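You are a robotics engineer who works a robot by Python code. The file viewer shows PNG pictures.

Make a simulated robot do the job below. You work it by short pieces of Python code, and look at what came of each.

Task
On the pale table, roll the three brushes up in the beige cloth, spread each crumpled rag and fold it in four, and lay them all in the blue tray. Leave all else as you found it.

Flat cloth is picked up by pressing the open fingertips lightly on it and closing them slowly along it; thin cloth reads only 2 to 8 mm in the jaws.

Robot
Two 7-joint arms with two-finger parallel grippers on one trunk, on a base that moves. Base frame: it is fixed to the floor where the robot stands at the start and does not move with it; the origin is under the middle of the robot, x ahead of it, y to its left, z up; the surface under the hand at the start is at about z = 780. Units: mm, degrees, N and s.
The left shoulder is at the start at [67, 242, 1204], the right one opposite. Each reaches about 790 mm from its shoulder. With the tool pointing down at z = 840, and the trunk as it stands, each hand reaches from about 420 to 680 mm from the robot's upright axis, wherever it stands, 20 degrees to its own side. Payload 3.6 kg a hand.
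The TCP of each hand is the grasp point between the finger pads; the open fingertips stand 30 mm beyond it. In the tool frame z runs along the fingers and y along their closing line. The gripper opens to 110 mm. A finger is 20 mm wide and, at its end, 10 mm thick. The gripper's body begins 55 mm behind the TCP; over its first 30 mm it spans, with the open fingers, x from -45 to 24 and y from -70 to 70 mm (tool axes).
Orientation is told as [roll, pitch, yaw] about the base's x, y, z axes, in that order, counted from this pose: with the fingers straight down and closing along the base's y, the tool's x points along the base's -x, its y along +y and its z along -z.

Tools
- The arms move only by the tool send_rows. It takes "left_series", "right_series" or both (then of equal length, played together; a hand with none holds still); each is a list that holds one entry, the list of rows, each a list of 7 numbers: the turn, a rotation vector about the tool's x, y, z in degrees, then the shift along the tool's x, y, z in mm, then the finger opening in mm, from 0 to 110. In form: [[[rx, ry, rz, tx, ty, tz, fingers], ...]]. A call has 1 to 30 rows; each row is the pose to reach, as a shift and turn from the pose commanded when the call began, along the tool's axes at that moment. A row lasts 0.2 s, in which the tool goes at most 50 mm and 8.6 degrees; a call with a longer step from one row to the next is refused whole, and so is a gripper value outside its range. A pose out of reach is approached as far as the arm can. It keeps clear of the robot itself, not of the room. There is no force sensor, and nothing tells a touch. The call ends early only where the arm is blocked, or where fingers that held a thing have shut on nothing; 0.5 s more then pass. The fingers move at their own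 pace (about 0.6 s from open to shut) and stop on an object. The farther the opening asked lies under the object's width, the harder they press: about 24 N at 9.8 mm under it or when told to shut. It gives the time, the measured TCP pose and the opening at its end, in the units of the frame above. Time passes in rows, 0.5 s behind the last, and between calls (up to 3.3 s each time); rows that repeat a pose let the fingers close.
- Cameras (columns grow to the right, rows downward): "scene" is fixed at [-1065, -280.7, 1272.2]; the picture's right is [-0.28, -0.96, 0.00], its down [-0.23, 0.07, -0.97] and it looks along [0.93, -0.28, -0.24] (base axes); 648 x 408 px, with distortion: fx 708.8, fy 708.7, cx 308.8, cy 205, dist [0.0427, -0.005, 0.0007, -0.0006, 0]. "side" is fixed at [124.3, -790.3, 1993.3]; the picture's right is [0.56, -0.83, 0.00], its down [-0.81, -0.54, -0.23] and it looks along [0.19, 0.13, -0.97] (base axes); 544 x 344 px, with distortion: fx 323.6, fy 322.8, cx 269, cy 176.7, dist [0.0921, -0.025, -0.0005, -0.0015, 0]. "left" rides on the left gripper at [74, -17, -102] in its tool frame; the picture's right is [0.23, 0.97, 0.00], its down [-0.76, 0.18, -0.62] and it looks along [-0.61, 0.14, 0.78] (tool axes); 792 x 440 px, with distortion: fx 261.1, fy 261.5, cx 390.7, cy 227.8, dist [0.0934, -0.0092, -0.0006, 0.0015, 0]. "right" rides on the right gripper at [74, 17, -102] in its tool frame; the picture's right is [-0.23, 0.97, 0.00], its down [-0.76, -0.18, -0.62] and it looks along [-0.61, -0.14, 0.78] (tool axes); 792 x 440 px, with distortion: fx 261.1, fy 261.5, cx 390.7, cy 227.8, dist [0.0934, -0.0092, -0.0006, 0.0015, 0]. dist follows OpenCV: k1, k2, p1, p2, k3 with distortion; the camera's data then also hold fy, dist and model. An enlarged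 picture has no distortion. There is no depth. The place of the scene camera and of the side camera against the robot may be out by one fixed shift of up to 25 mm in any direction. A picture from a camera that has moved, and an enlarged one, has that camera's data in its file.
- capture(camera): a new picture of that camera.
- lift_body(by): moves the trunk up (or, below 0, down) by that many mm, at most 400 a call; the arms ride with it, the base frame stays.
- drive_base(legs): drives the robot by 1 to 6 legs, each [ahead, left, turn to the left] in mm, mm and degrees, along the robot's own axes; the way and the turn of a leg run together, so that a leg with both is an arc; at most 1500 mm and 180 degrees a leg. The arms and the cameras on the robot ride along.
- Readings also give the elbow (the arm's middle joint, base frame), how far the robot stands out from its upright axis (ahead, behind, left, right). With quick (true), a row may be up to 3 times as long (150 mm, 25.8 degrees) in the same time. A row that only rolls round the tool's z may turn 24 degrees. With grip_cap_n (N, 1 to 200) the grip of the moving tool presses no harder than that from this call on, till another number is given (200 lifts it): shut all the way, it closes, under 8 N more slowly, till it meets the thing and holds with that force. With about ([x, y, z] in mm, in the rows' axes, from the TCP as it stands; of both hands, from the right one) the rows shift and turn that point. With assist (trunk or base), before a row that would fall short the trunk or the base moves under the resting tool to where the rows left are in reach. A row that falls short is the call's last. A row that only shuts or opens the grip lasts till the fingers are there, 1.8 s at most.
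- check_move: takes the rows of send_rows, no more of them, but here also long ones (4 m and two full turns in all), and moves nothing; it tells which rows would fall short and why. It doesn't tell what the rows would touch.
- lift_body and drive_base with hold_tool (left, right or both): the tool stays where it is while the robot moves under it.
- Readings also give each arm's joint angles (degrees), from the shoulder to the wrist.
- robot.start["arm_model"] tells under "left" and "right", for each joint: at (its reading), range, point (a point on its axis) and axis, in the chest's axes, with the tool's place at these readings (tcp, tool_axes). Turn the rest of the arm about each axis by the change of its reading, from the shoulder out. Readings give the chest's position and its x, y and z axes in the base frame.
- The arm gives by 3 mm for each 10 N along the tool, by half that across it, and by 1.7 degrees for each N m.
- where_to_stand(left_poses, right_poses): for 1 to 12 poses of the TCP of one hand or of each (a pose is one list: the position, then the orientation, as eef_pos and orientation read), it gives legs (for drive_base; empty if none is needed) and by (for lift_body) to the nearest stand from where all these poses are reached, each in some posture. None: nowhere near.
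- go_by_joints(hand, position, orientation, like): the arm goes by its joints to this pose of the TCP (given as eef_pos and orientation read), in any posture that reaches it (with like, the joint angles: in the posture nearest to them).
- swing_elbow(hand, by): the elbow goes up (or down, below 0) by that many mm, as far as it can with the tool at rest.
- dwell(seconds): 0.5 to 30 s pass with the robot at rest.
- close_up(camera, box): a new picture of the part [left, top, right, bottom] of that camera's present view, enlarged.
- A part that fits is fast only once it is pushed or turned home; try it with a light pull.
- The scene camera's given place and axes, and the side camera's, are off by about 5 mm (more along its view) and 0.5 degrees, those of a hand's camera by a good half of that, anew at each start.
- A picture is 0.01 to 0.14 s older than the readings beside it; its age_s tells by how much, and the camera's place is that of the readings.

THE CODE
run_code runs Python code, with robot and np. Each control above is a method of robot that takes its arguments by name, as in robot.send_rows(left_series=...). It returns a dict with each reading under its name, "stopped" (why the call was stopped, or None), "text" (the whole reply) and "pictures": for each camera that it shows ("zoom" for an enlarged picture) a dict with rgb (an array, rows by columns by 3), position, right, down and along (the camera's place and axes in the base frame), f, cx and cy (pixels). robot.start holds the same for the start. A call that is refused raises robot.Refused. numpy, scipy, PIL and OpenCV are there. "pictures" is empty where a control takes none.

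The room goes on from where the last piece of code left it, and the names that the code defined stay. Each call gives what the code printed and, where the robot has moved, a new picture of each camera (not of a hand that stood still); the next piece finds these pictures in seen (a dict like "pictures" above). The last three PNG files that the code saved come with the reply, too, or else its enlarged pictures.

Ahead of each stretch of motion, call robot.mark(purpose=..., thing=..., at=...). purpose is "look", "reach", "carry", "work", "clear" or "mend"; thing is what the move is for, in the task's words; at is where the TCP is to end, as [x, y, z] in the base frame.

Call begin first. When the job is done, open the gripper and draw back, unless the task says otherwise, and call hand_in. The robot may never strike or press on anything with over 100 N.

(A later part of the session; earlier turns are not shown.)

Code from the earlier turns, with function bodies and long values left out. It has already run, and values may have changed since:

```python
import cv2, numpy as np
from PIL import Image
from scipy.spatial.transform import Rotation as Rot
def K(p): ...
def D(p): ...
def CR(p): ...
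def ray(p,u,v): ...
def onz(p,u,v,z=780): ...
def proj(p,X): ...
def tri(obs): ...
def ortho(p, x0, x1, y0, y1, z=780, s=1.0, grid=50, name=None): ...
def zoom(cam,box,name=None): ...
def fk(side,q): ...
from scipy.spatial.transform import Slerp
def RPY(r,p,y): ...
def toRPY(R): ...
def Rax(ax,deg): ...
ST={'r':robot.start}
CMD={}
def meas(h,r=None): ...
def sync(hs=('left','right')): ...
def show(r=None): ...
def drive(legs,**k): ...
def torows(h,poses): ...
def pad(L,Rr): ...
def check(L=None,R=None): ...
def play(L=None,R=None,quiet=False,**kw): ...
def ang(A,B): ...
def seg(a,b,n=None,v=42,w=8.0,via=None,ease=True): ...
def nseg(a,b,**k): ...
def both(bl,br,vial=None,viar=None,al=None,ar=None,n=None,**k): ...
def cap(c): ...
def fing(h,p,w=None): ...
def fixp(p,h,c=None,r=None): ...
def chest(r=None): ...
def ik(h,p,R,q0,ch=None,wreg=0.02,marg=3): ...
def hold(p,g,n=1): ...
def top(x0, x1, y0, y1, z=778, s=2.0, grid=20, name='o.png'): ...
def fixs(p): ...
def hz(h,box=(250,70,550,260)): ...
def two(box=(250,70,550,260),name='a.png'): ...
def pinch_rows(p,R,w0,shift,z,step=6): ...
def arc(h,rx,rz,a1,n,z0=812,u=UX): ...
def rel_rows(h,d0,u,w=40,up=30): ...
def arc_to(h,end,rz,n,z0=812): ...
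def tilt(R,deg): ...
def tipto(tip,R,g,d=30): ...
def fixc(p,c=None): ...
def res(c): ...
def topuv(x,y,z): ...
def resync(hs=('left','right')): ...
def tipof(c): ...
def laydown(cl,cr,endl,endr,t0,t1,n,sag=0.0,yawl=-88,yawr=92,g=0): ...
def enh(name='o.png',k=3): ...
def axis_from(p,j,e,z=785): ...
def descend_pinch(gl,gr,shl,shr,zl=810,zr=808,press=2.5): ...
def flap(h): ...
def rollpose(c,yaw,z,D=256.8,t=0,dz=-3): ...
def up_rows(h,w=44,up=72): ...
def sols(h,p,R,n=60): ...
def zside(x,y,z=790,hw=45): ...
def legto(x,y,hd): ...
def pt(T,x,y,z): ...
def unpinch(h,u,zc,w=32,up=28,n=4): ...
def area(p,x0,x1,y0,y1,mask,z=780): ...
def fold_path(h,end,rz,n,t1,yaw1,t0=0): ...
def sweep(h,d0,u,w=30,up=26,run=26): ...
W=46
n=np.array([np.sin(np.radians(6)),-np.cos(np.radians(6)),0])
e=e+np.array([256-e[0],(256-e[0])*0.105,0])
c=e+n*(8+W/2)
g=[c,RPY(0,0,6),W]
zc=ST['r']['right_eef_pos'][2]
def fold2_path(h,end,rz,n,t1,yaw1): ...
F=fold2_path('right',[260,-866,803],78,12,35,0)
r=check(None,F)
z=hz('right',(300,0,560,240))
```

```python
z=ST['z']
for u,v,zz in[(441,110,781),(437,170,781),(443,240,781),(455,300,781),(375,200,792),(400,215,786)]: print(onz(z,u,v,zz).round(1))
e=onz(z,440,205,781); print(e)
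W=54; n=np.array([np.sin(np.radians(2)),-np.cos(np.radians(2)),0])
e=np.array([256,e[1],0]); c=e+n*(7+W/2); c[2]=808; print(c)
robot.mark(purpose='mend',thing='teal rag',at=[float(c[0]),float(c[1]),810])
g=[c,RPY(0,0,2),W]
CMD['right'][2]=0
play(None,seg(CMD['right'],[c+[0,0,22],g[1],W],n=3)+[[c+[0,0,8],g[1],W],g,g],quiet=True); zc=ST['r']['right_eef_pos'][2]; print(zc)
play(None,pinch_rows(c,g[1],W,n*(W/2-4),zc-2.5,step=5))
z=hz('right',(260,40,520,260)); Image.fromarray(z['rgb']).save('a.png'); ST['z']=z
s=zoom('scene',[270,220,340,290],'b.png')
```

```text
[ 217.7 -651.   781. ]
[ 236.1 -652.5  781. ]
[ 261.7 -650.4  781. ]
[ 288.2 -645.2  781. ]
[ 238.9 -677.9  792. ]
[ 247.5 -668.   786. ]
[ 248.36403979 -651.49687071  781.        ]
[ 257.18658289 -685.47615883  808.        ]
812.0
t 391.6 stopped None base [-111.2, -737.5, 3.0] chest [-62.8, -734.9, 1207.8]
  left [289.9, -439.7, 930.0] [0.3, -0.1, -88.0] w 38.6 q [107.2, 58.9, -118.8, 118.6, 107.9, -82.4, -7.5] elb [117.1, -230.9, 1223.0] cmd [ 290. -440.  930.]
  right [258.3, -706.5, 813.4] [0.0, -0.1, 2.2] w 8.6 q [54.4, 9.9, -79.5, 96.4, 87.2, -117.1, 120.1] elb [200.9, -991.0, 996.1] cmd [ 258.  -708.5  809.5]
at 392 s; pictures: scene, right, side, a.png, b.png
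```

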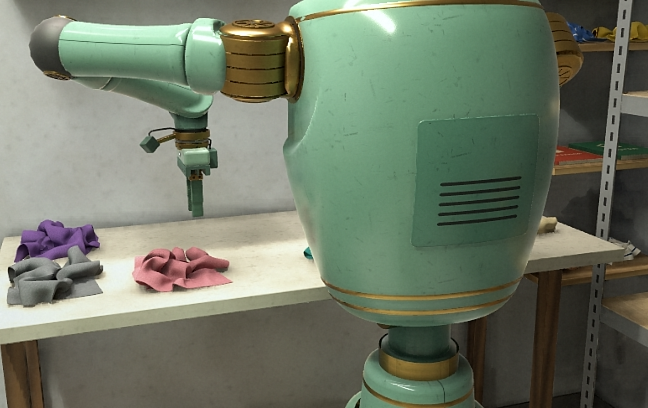

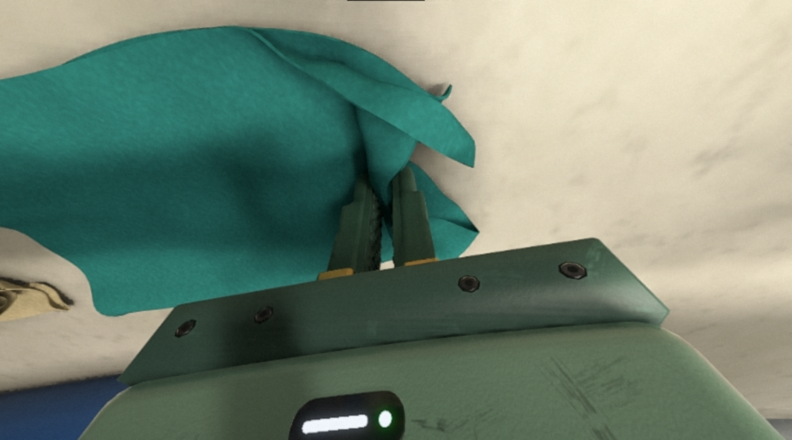

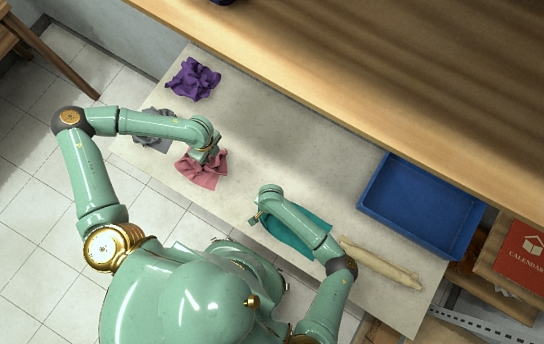

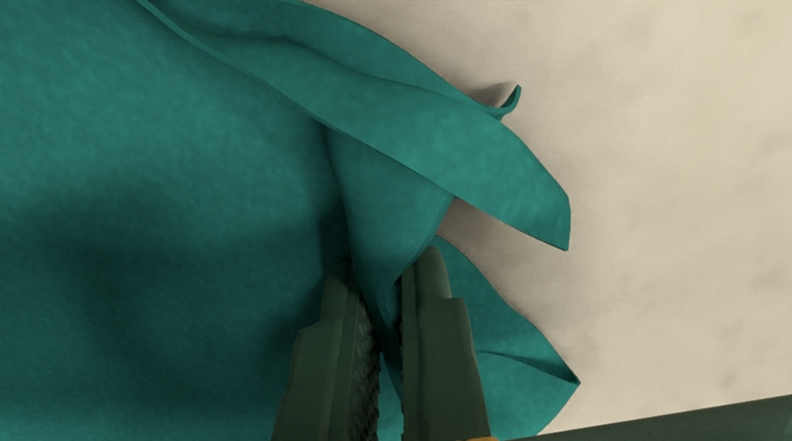

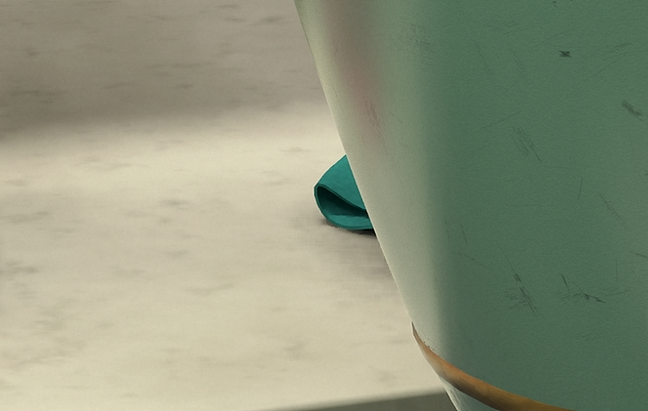

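```python
F=fold2_path('right',[259,-864,805],72,12,35,0)
robot.mark(purpose='work',thing='teal rag',at=[259,-881,830])
play(None,F[:7])
z=hz('right',(120,0,620,320)); Image.fromarray(z['rgb']).save('a.png'); ST['z']=z
top(130,440,-980,-600,z=800,s=2,grid=50)
```

```text
t 393.5 stopped None base [-111.2, -737.5, 3.0] chest [-62.3, -734.9, 1207.8]
  left [290.2, -439.6, 929.9] [0.3, -0.1, -87.9] w 38.6 q [107.2, 58.9, -118.8, 118.6, 107.9, -82.3, -7.5] elb [117.1, -230.9, 1223.0] cmd [ 290. -440.  930.]
  right [259.4, -816.1, 894.9] [20.4, -0.3, 0.7] w 4.3 q [46.5, 38.9, -59.1, 124.3, 93.5, -103.4, 104.5] elb [150.0, -1143.9, 1014.0] cmd [ 258.7 -816.8  894.5]
at 394 s; pictures: scene, right, side, a.png, o.png
```

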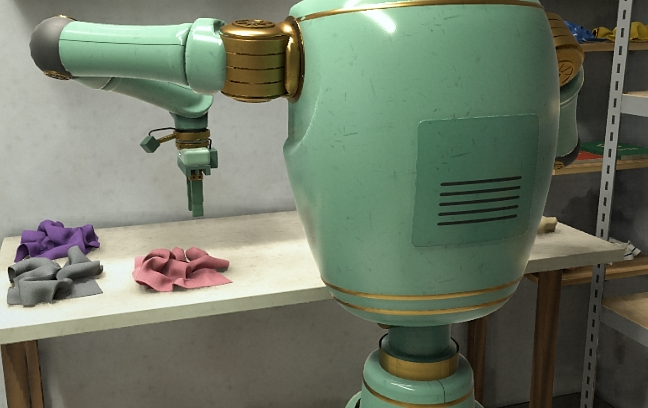

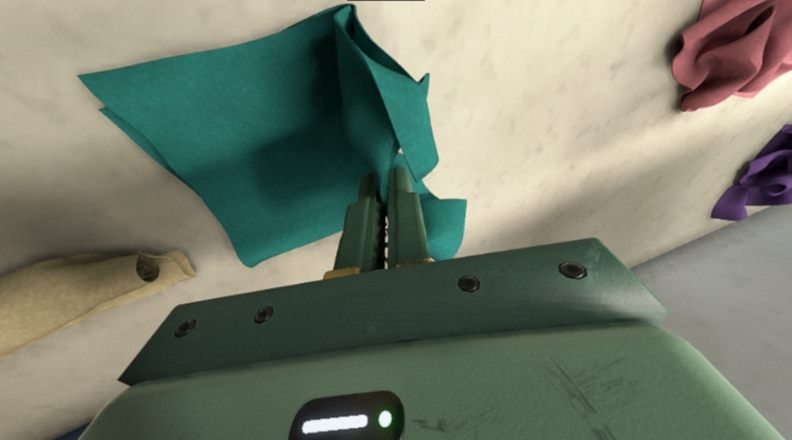

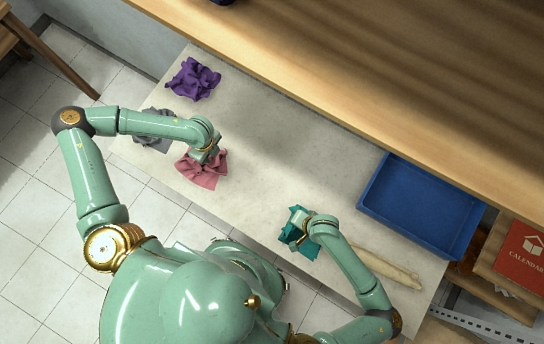

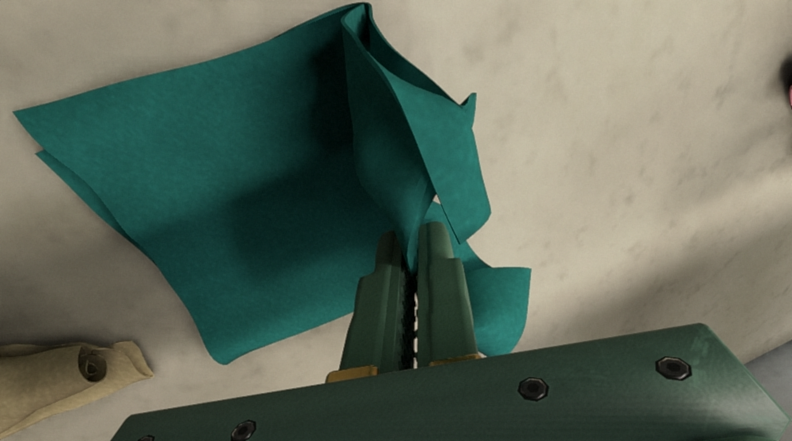

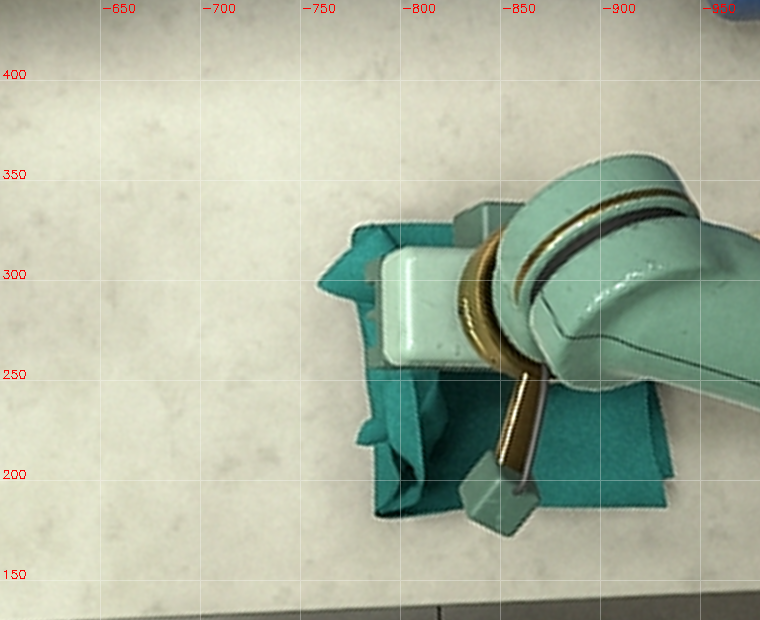

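```python
play(None,F[7:])
z=hz('right',(120,0,620,320)); Image.fromarray(z['rgb']).save('a.png'); ST['z']=z
top(130,400,-1000,-720,z=790,s=3,grid=50)
```

```text
t 395.1 stopped None base [-111.2, -737.5, 3.0] chest [-62.4, -735.3, 1207.9]
  left [290.1, -439.9, 930.1] [0.3, 0.0, -88.0] w 38.6 q [107.2, 58.9, -118.8, 118.6, 107.9, -82.4, -7.5] elb [117.1, -230.9, 1223.0] cmd [ 290. -440.  930.]
  right [259.7, -881.1, 829.8] [35.0, 0.0, 0.1] w 4.1 q [25.3, 51.1, -45.7, 116.6, 91.9, -73.8, 65.7] elb [63.0, -1201.0, 1010.1] cmd [ 259.  -881.2  829.6]
at 395 s; pictures: scene, right, side, a.png, o.png
```

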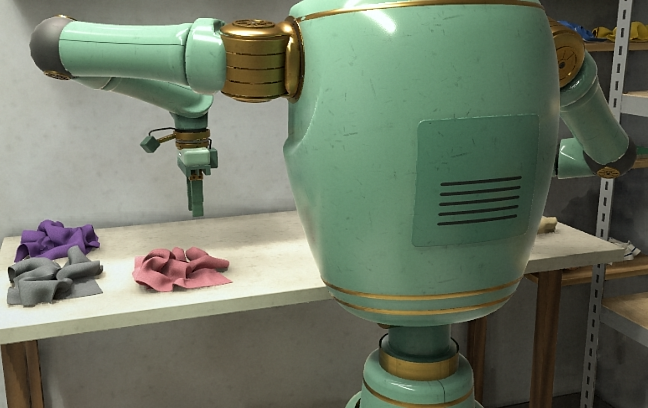

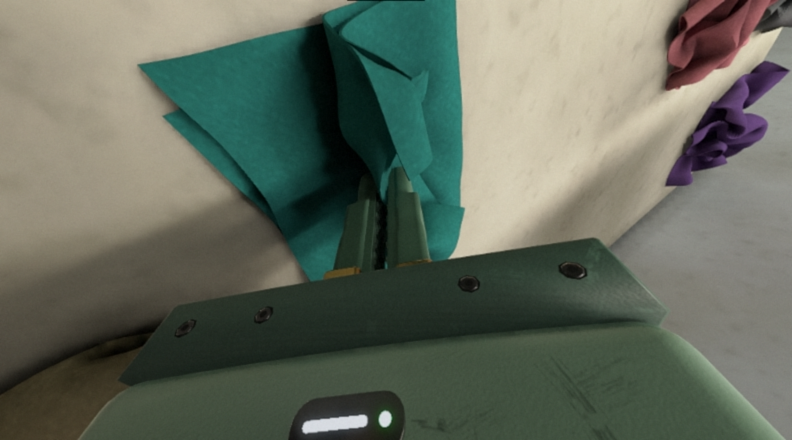

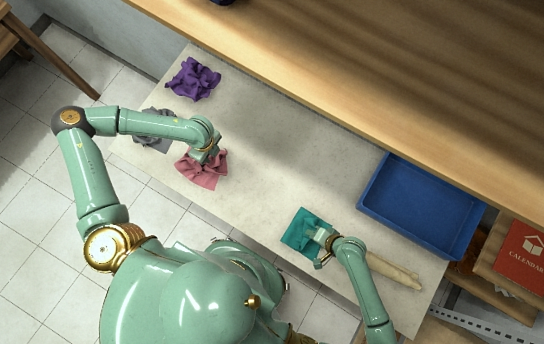

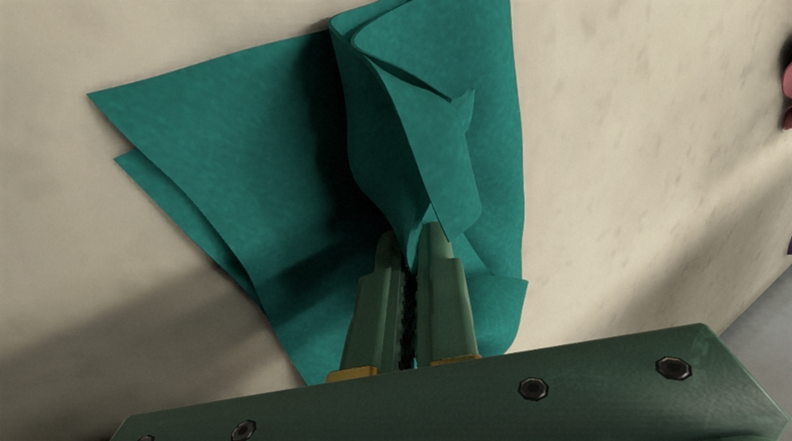

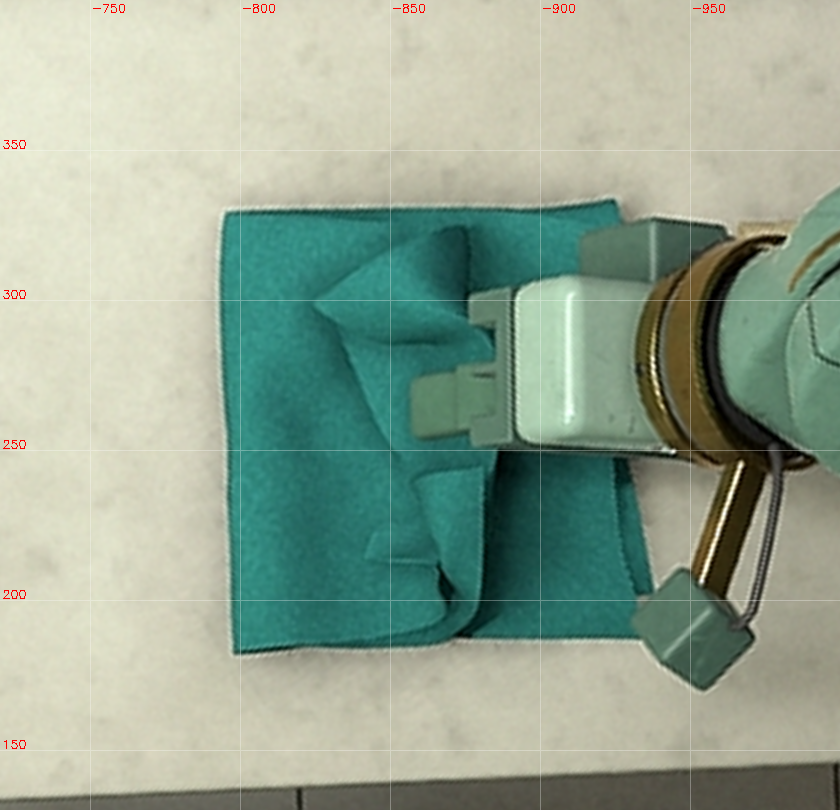

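```python
robot.mark(purpose='work',thing='teal rag',at=[259,-945,865])
p,R_,_=CMD['right']; u=np.array([0,-1.,0])
S=[[p+u*4+[0,0,-1],R_,14],[p+u*12+[0,0,-4],R_,28],[p+u*28+[0,0,-5],R_,30],[p+u*46+[0,0,-4],R_,30],[p+u*62+[0,0,4],R_,30],[p+u*70+[0,0,22],R_,30],[p+u*68+[0,0,45],R_,30]]
r=check(None,S)
if 'every row' in r['text']:
    play(None,S)
    z=hz('right',(220,0,720,320)); Image.fromarray(z['rgb']).save('a.png'); ST['z']=z
    top(130,400,-1000,-720,z=790,s=3,grid=50)
```

```text
every row is in reach
t 397.0 stopped None base [-111.2, -737.5, 3.0] chest [-62.4, -735.1, 1207.9]
  left [290.1, -439.7, 929.9] [0.3, 0.0, -88.0] w 38.6 q [107.2, 58.9, -118.8, 118.6, 107.9, -82.3, -7.5] elb [117.1, -230.9, 1223.0] cmd [ 290. -440.  930.]
  right [259.1, -948.7, 874.8] [34.8, 0.0, 0.1] w 31.1 q [24.3, 65.3, -39.9, 120.5, 105.5, -71.9, 58.5] elb [45.0, -1247.8, 1071.0] cmd [ 259.  -949.2  874.6]
at 397 s; pictures: scene, right, side, a.png, o.png
```

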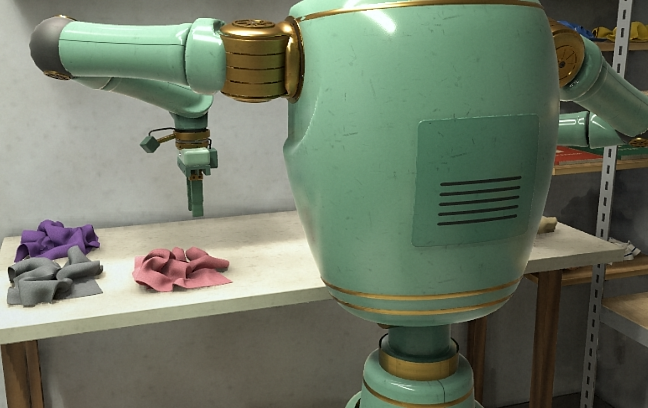

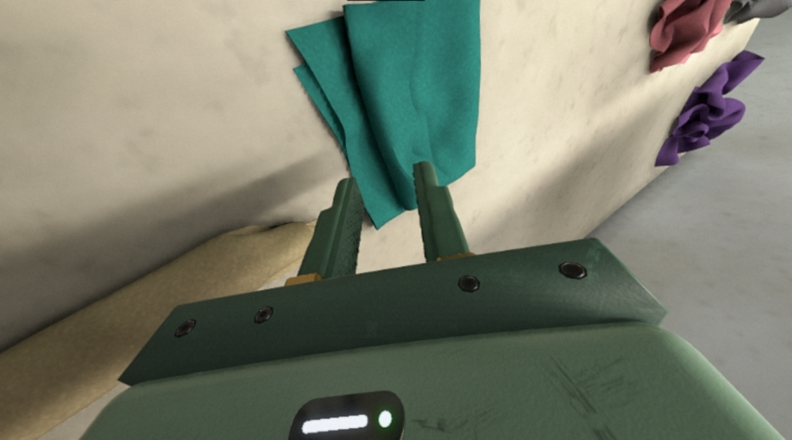

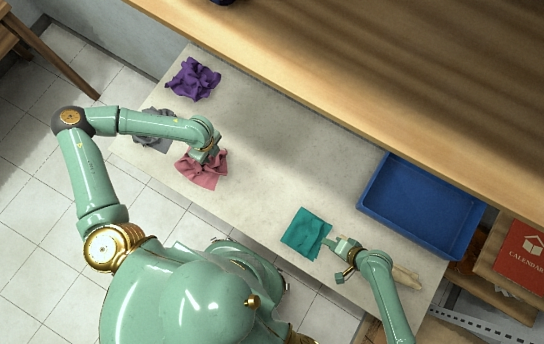

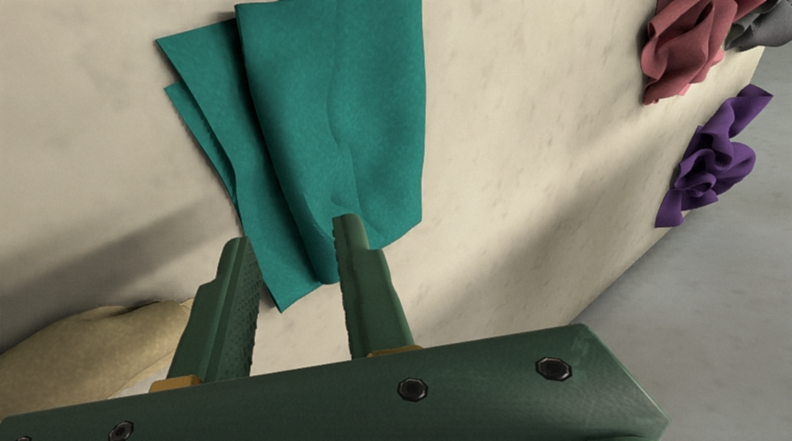

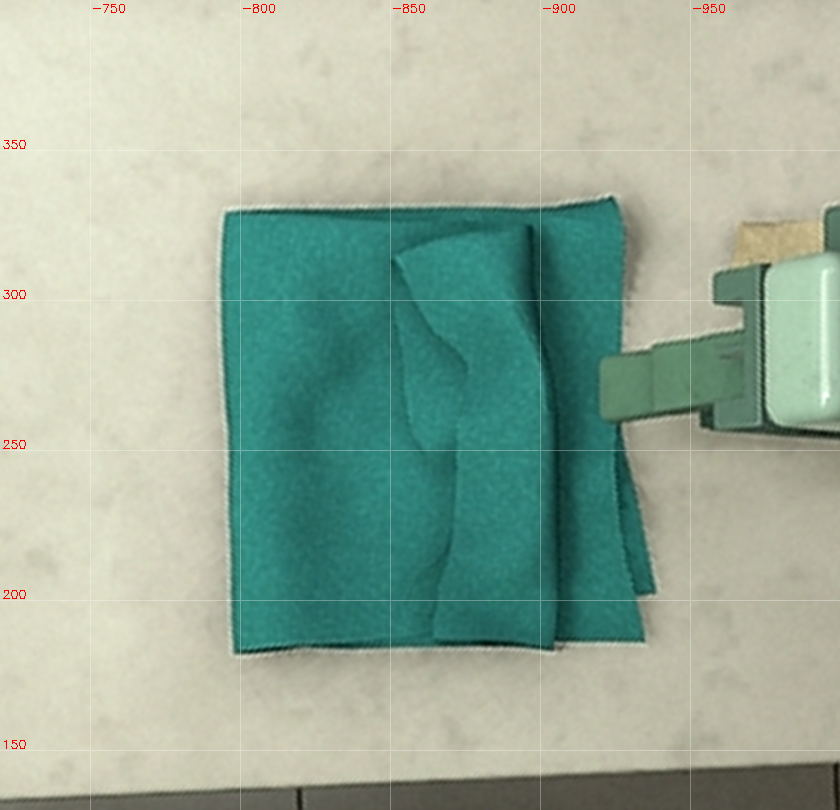

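```python
robot.mark(purpose='work',thing='teal rag',at=[257,-940,824])
Rv=RPY(0,0,90)
s0=[np.array([257,-832,838.]),Rv,66]
A=seg(CMD['right'],s0,via=[[257,-850,900]])
B=[[np.array([257,-836,826.]),Rv,66]]+[[np.array([257,y,823.]),Rv,66] for y in(-850,-868,-886,-904,-922)]+[[np.array([257,-938,826.]),Rv,66],[np.array([257,-946,845.]),Rv,66],[np.array([257,-946,872.]),Rv,66]]
r=check(None,A+B)
if 'every row' in r['text']:
    play(None,A+B)
    z=hz('right',(220,60,560,300)); Image.fromarray(z['rgb']).save('a.png'); ST['z']=z
    top(130,400,-1000,-720,z=790,s=3,grid=50)
```

```text
every row is in reach
t 401.9 stopped None base [-111.2, -737.5, 3.0] chest [-62.4, -735.2, 1207.9]
  left [290.1, -439.8, 929.9] [0.3, 0.0, -88.0] w 38.6 q [107.2, 58.9, -118.8, 118.6, 107.9, -82.3, -7.5] elb [117.1, -230.9, 1223.0] cmd [ 290. -440.  930.]
  right [257.4, -946.2, 872.3] [-0.2, 0.2, 90.3] w 67.2 q [46.6, 52.7, -61.3, 126.4, 97.6, -117.1, 16.2] elb [121.9, -1201.0, 1052.1] cmd [ 257. -946.  872.]
at 402 s; pictures: scene, right, side, a.png, o.png
```

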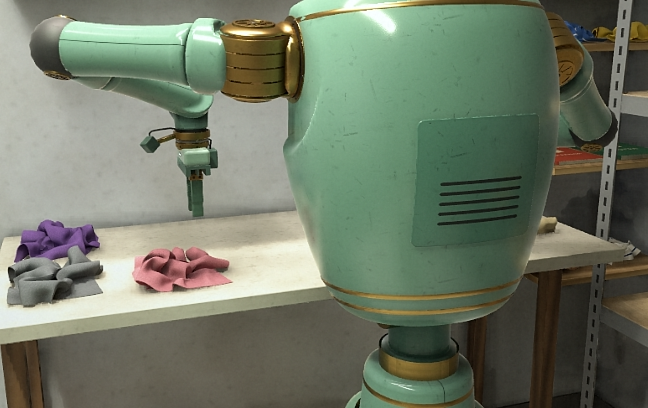

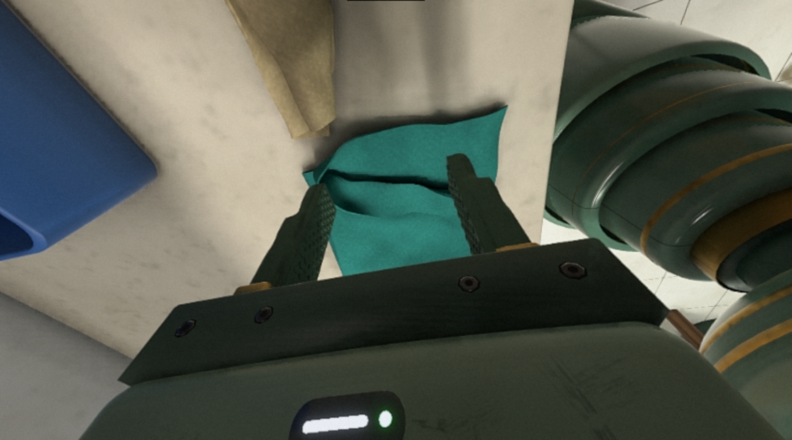

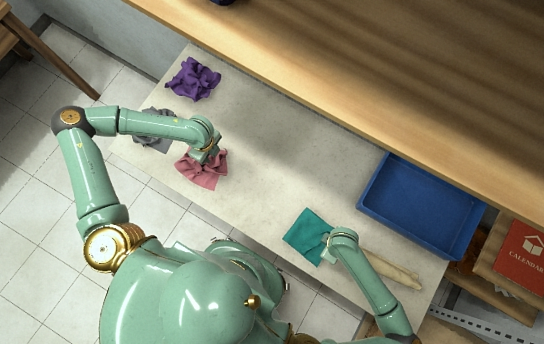

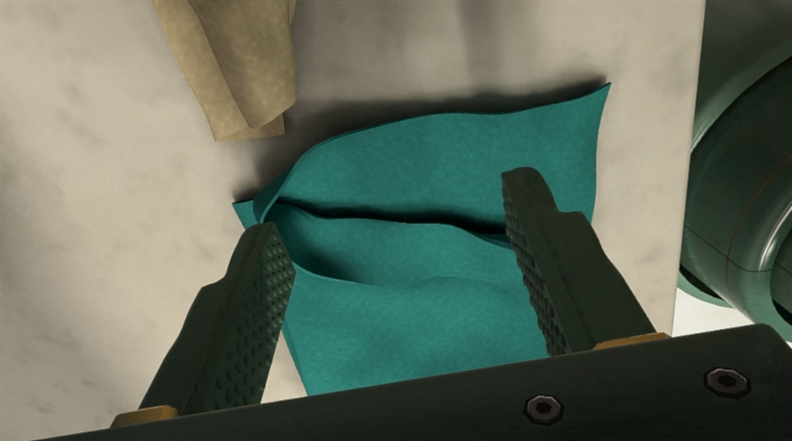

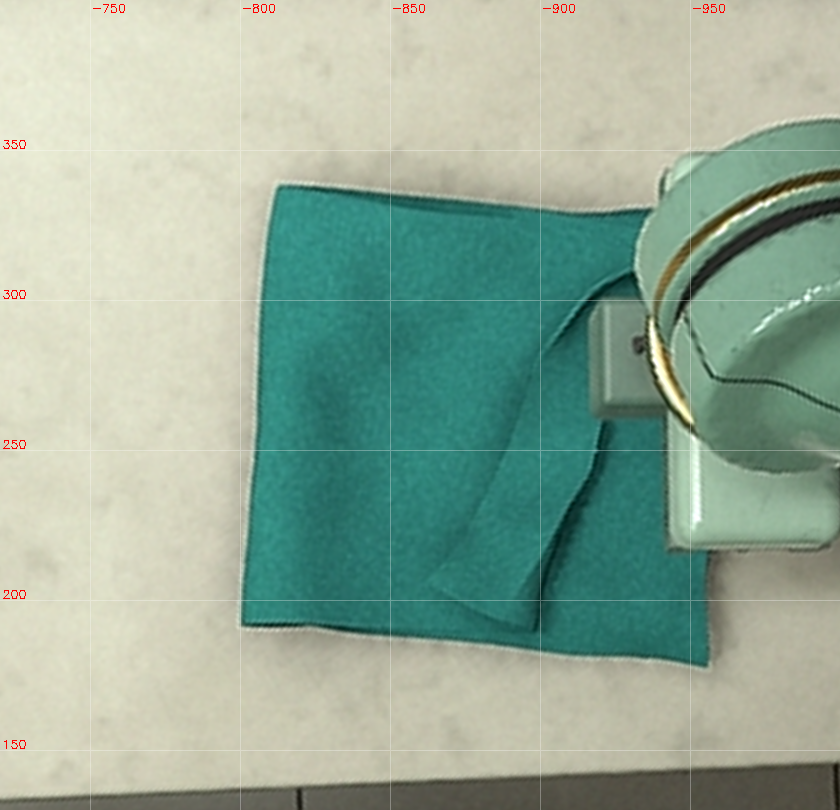

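```python
robot.mark(purpose='work',thing='teal rag',at=[212,-935,820])
Rv=RPY(0,0,66); u=np.array([-0.3,-0.954,0]); c0=np.array([240,-862,0.])
def P(s,z): return [c0+u*s+[0,0,z],Rv,40]
A=seg(CMD['right'],P(-8,838),via=[[245,-870,880]])
B=[P(-4,825),P(4,820),P(18,819),P(34,819),P(50,819),P(64,820),P(74,828),P(78,848),P(78,872)]
r=check(None,A+B)
if 'every row' in r['text']:
    play(None,A+B)
    z=hz('right',(220,60,560,300)); Image.fromarray(z['rgb']).save('a.png'); ST['z']=z
    top(130,400,-1000,-720,z=790,s=3,grid=50)
```

```text
every row is in reach
t 405.0 stopped None base [-111.2, -737.5, 3.0] chest [-62.4, -735.2, 1208.1]
  left [290.1, -439.9, 929.9] [0.3, 0.0, -88.0] w 38.6 q [107.2, 58.9, -118.8, 118.5, 107.9, -82.3, -7.5] elb [117.1, -230.9, 1223.0] cmd [ 290. -440.  930.]
  right [216.5, -935.8, 872.2] [-0.1, 0.0, 66.1] w 39.7 q [46.2, 54.3, -65.9, 134.0, 95.2, -116.4, 47.3] elb [116.0, -1207.0, 1054.9] cmd [ 216.6 -936.4  872. ]
at 405 s; pictures: scene, right, side, a.png, o.png
```

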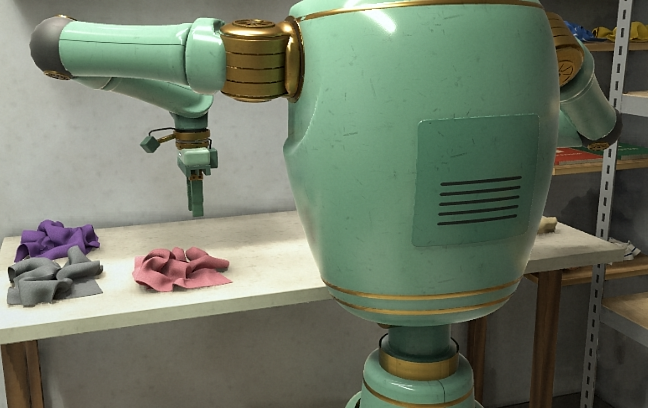

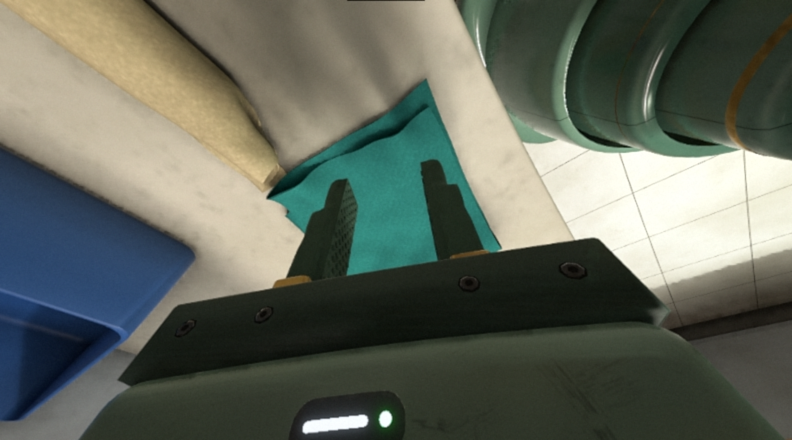

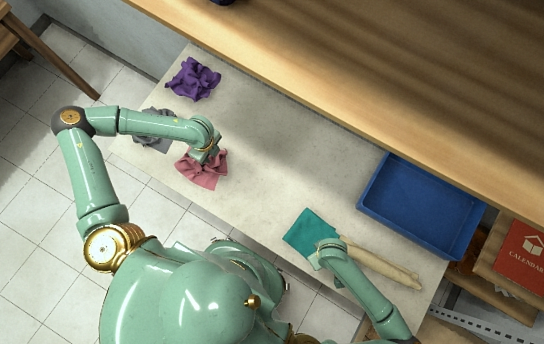

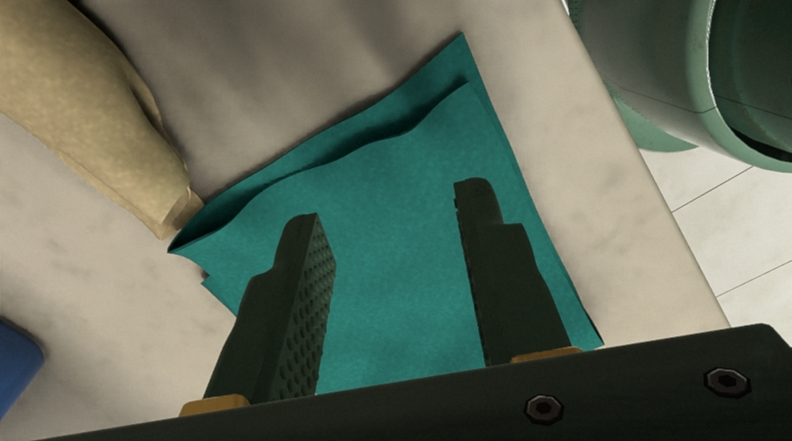

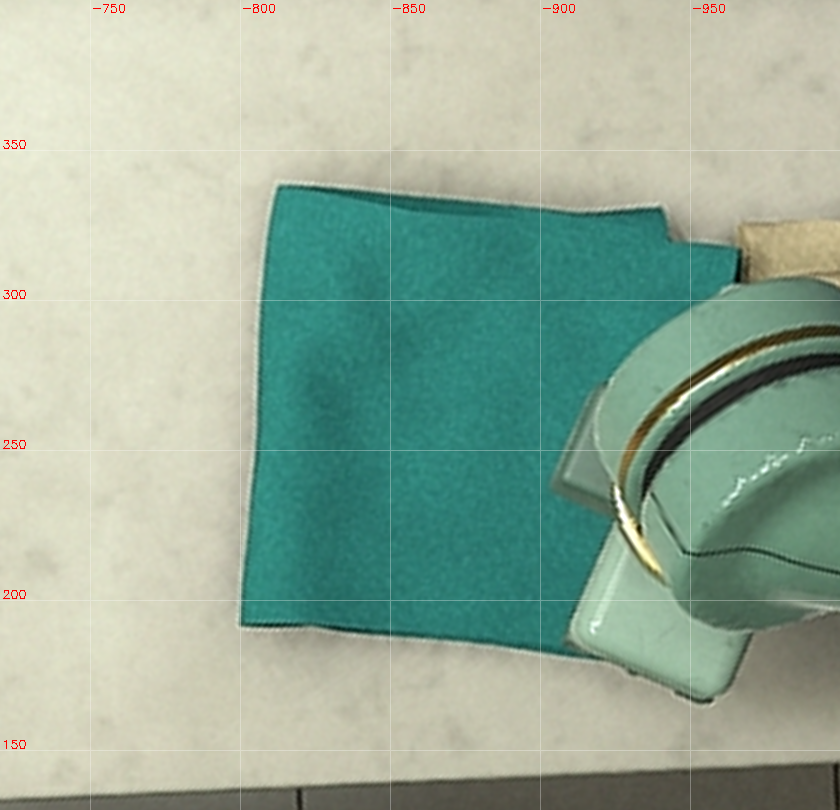

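```python
z=hz('left',(240,0,560,200)); Image.fromarray(z['rgb']).resize((1188,660),Image.BICUBIC).save('a.png'); ST['zl']=z
s=fixc(zoom('scene',[125,232,233,300])); ST['s1']=s
print(tri([(z,550,300),pt(ST['pk'],351,-427,790)]))
print(onz(z,105,326,781), tri([(z,105,326),pt(ST['p4'],197,-496,790)]))
print(tri([(s,130,290),pt(ST['pk'],197,-312,790)]))
```

```text
(array([ 351.74264443, -431.18178848,  809.28989283]), [4.6, 4.6])
[ 191.11437691 -497.0678774   781.        ] (array([ 195.25751078, -494.43993675,  787.7862402 ]), [2.1, 2.1])
(array([ 194.59681685, -326.20078021,  806.89728318]), [7.0, 7.0])
at 405 s; pictures: a.png
```

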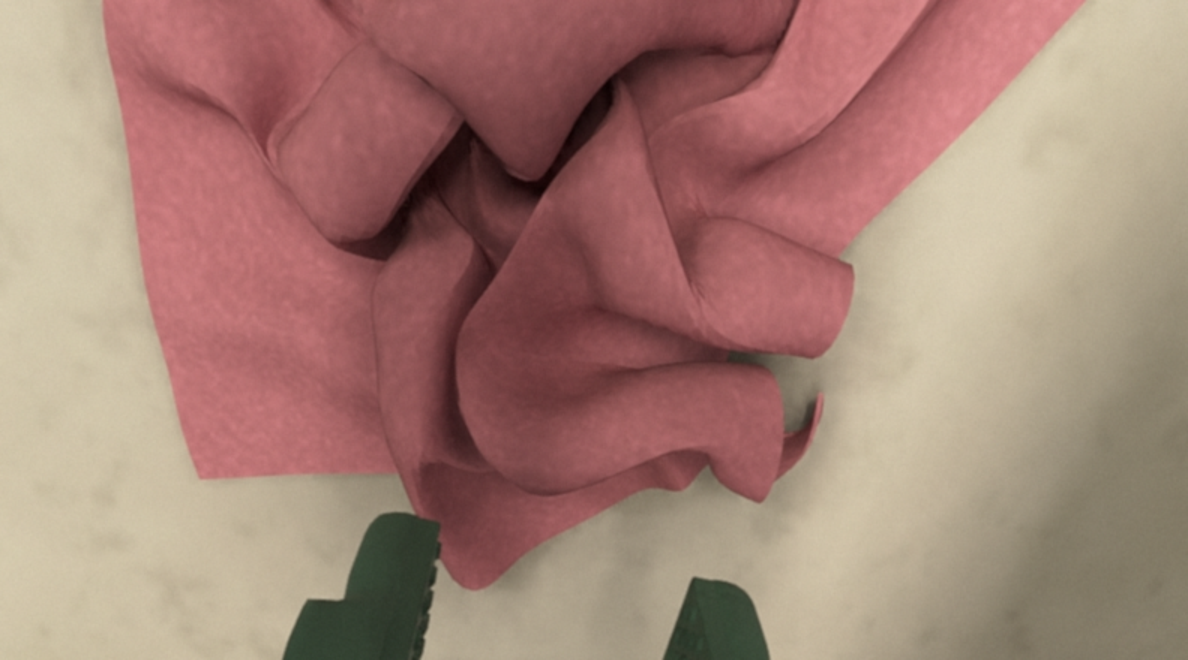

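```python
robot.mark(purpose='reach',thing='pink rag',at=[222,-477,836])
drive([legto(-120,-585,2.5)]); resync(['left','right'])
gr=[np.array([222,-477,836.]),RPY(0,0,98),42]
R=seg(CMD['right'],gr,via=[[230,-540,880]])
r=check(None,R)
if 'every row' in r['text']:
    play(None,R)
    z=hz('right',(280,80,520,270)); Image.fromarray(z['rgb']).save('a.png'); ST['z']=z
```

```text
t 406.8 stopped None base [-115.1, -582.2, 2.2] chest [-69.8, -580.6, 1208.2]
  left [284.7, -288.1, 929.6] [0.3, -0.1, -88.4] w 38.6 q [107.2, 58.9, -118.8, 118.5, 107.9, -82.3, -7.5] elb [113.0, -78.0, 1222.9] cmd [ 284.7 -288.1  929.6]
  right [207.9, -783.6, 872.3] [-0.1, 0.0, 65.7] w 39.7 q [46.2, 54.3, -66.0, 133.9, 95.2, -116.4, 47.3] elb [105.0, -1054.9, 1055.0] cmd [ 207.9 -783.6  872.3]
every row is in reach
t 409.0 stopped None base [-115.1, -582.7, 2.2] chest [-69.7, -581.7, 1207.8]
  left [285.0, -289.2, 929.9] [0.3, 0.0, -88.4] w 38.6 q [107.2, 58.9, -118.8, 118.6, 107.9, -82.4, -7.5] elb [113.0, -79.0, 1222.8] cmd [ 284.7 -288.1  929.6]
  right [221.6, -477.1, 836.1] [0.2, 0.3, 97.9] w 42.7 q [53.5, -4.4, -78.6, 88.7, 89.3, -125.4, 32.6] elb [183.0, -761.9, 994.9] cmd [ 222. -477.  836.]
at 409 s; pictures: scene, right, left, side, a.png
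```

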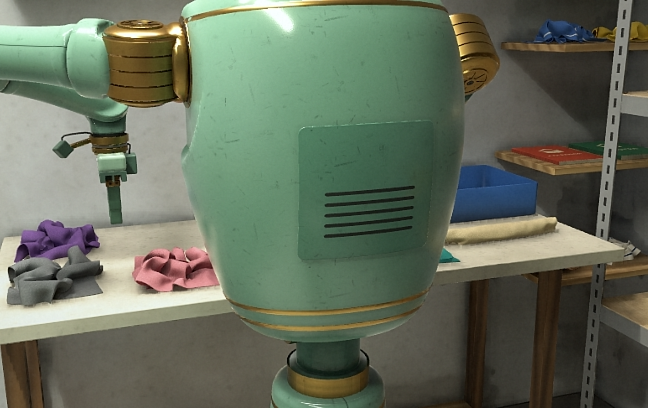

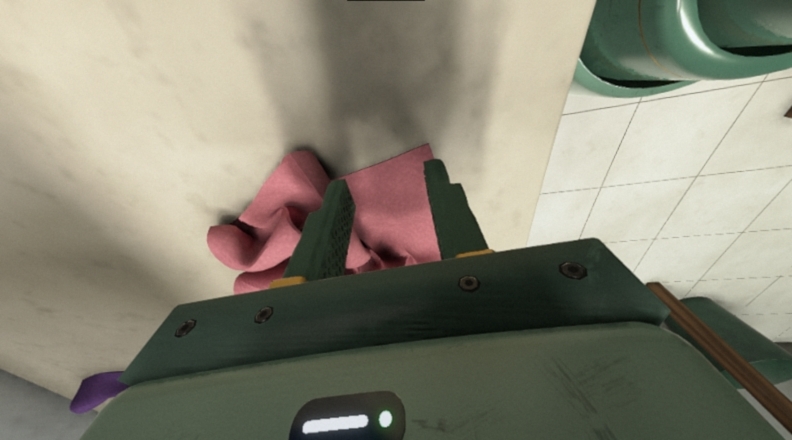

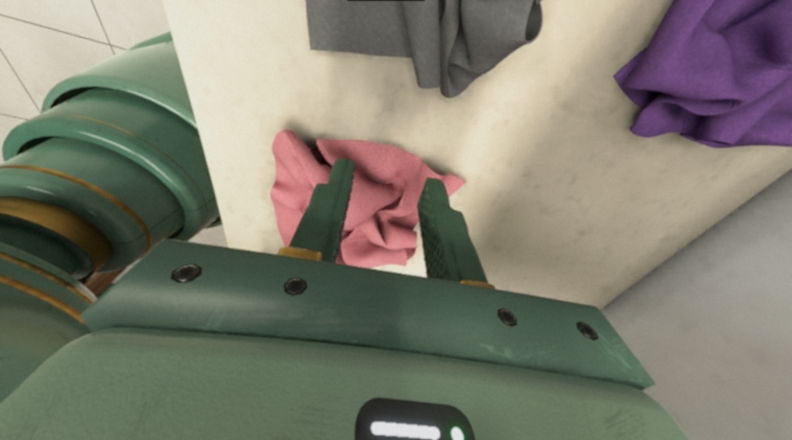

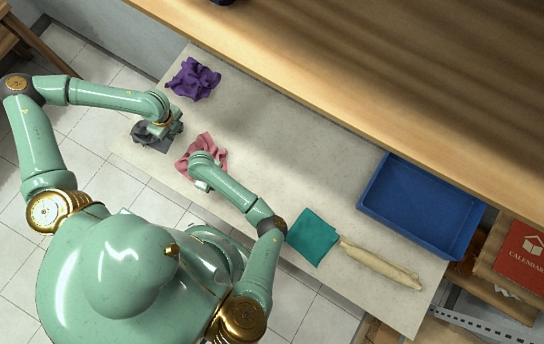

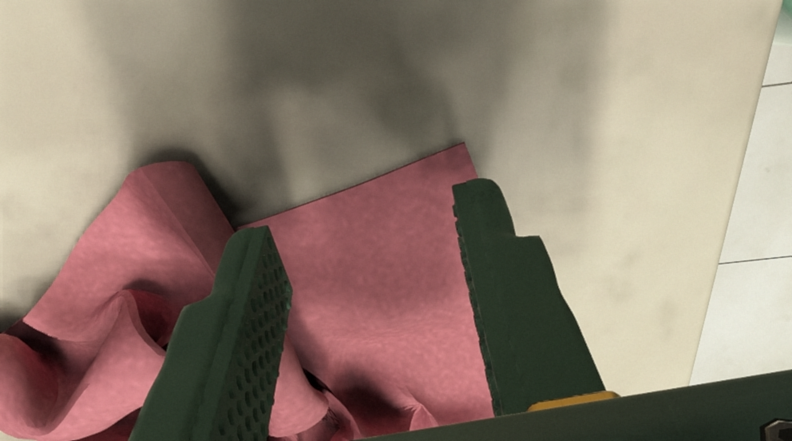

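```python
def corner_pinch(c,e,W,side,inset=13,lip=6):
    """c corner, e a point on the edge along which the fingers close; side=+1 if the cloth lies left of c->e"""
    d=np.array(e,float)-np.array(c,float); d[2]=0; d/=np.linalg.norm(d); n=np.array([-d[1],d[0],0])*side
    return np.array(c,float)+d*(lip+W/2)+n*inset,d,np.degrees(np.arctan2(d[1],d[0]))
def pinch1(h,ctr,R,W,shift=(0,0,0),z=None,press=2.8,step=5):
    z=z or (810 if h=='left' else 806.5); c=np.array([ctr[0],ctr[1],z],float); g=[c,R,W]
    S=seg(CMD[h],[c+[0,0,9],R,W],v=25)+[g,g]
    play(*((S,None) if h=='left' else (None,S)),quiet=True); zc=ST['r'][h+'_eef_pos'][2]; print(h,'touch',zc,'cmd',z)
    S=pinch_rows(c,R,W,shift,zc-press if zc-z>0.7 else z-3,step=step)
    return play(*((S,None) if h=='left' else (None,S)))
z=ST['z']; c=onz(z,465,144,781); e=onz(z,300,207,781); print(c,e)
ctr,d,an=corner_pinch(c,e,40,1); print(ctr,an)
robot.mark(purpose='reach',thing='pink rag',at=[float(ctr[0]),float(ctr[1]),808])
pinch1('right',ctr,RPY(0,0,90+an),40,shift=d*10)
z=hz('right',(280,80,520,270)); Image.fromarray(z['rgb']).save('a.png'); ST['z']=z
```

```text
[ 195.45454154 -489.58610479  781.        ] [ 240.65543265 -475.95720767  781.        ]
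[ 216.59474187 -469.63386356  781.        ] 16.779021663210493
right touch 812.5 cmd 806.5
t 411.8 stopped None base [-115.1, -582.7, 2.2] chest [-70.3, -581.9, 1207.6]
  left [284.6, -289.1, 930.1] [0.3, 0.0, -88.4] w 38.6 q [107.2, 58.9, -118.8, 118.6, 107.9, -82.4, -7.5] elb [113.0, -79.0, 1222.8] cmd [ 284.7 -288.1  929.6]
  right [225.4, -467.2, 812.5] [0.2, -0.3, 107.1] w 2.4 q [51.6, -6.1, -78.9, 83.0, 83.3, -119.4, 17.1] elb [175.1, -753.1, 989.0] cmd [ 226.2 -466.7  809.7]
at 412 s; pictures: scene, right, side, a.png
```

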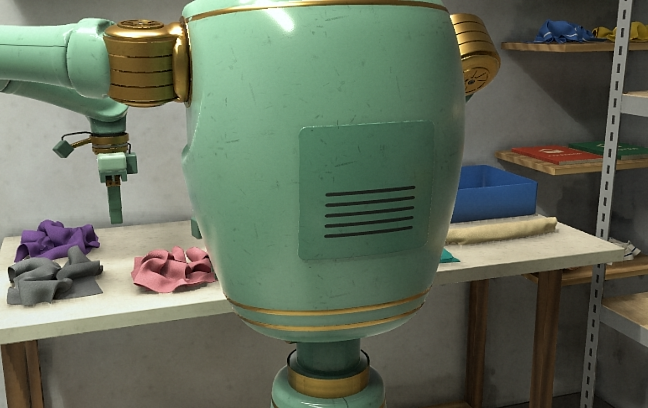

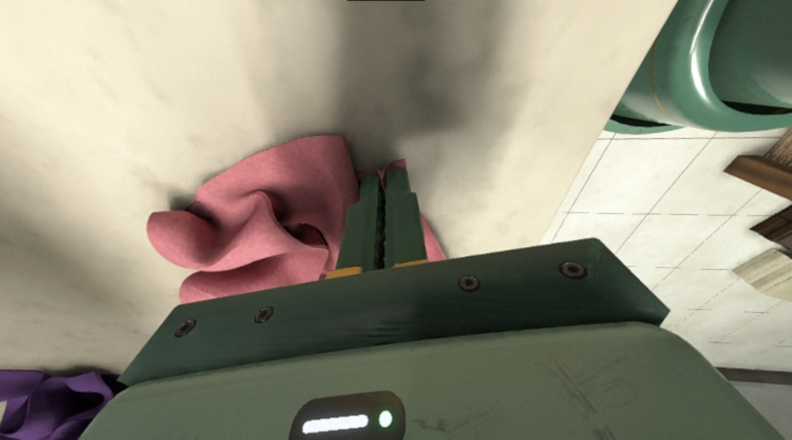

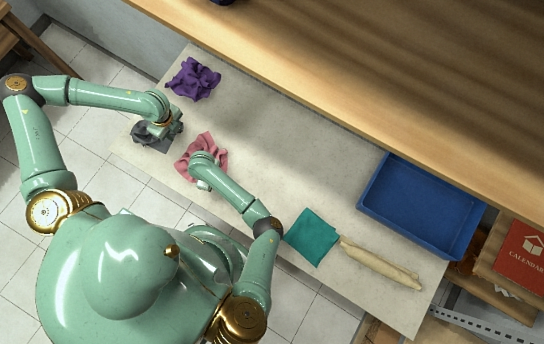

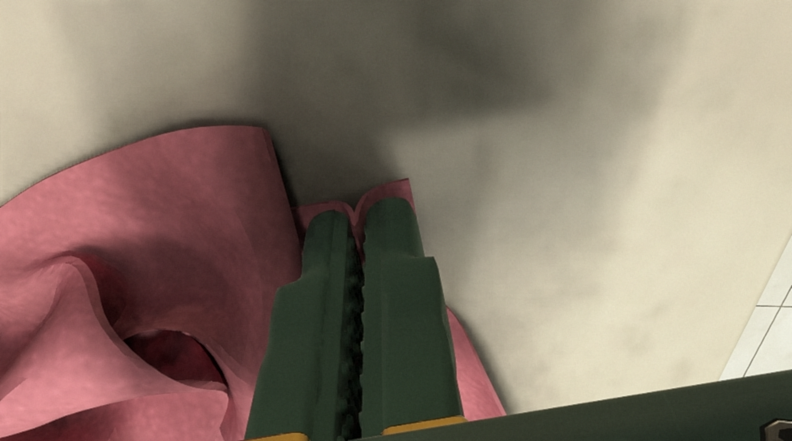

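```python
robot.mark(purpose='work',thing='pink rag',at=[262,-575,975])
gr=[np.array([262,-575,975.]),RPY(0,0,94),0]
R=seg(CMD['right'],gr,via=[[232,-475,930]],v=35)
r=check(None,R)
if 'every row' in r['text']:
    play(None,R)
    z=hz('left',(220,90,520,280)); Image.fromarray(z['rgb']).save('a.png'); ST['zl']=z
    ST['pk']=zside(270,-420,hw=55); ortho(ST['pk'],150,400,-560,-280,z=785,s=3,grid=20,name='o.png')
    ST['s1']=fixc(zoom('scene',[115,215,235,300],'b.png'))
```

```text
every row is in reach
t 413.7 stopped None base [-115.1, -582.7, 2.2] chest [-69.4, -582.1, 1207.6]
  left [285.1, -289.0, 929.8] [0.3, 0.0, -88.4] w 38.6 q [107.3, 59.0, -118.8, 118.6, 108.0, -82.4, -7.5] elb [113.0, -79.0, 1222.8] cmd [ 284.7 -288.1  929.6]
  right [262.5, -576.4, 974.4] [-0.1, -0.1, 94.1] w 2.4 q [75.2, 13.6, -75.0, 110.1, 121.8, -133.9, 48.9] elb [250.1, -857.0, 1095.1] cmd [ 262. -575.  975.]
at 414 s; pictures: scene, right, side, a.png, o.png, b.png
```

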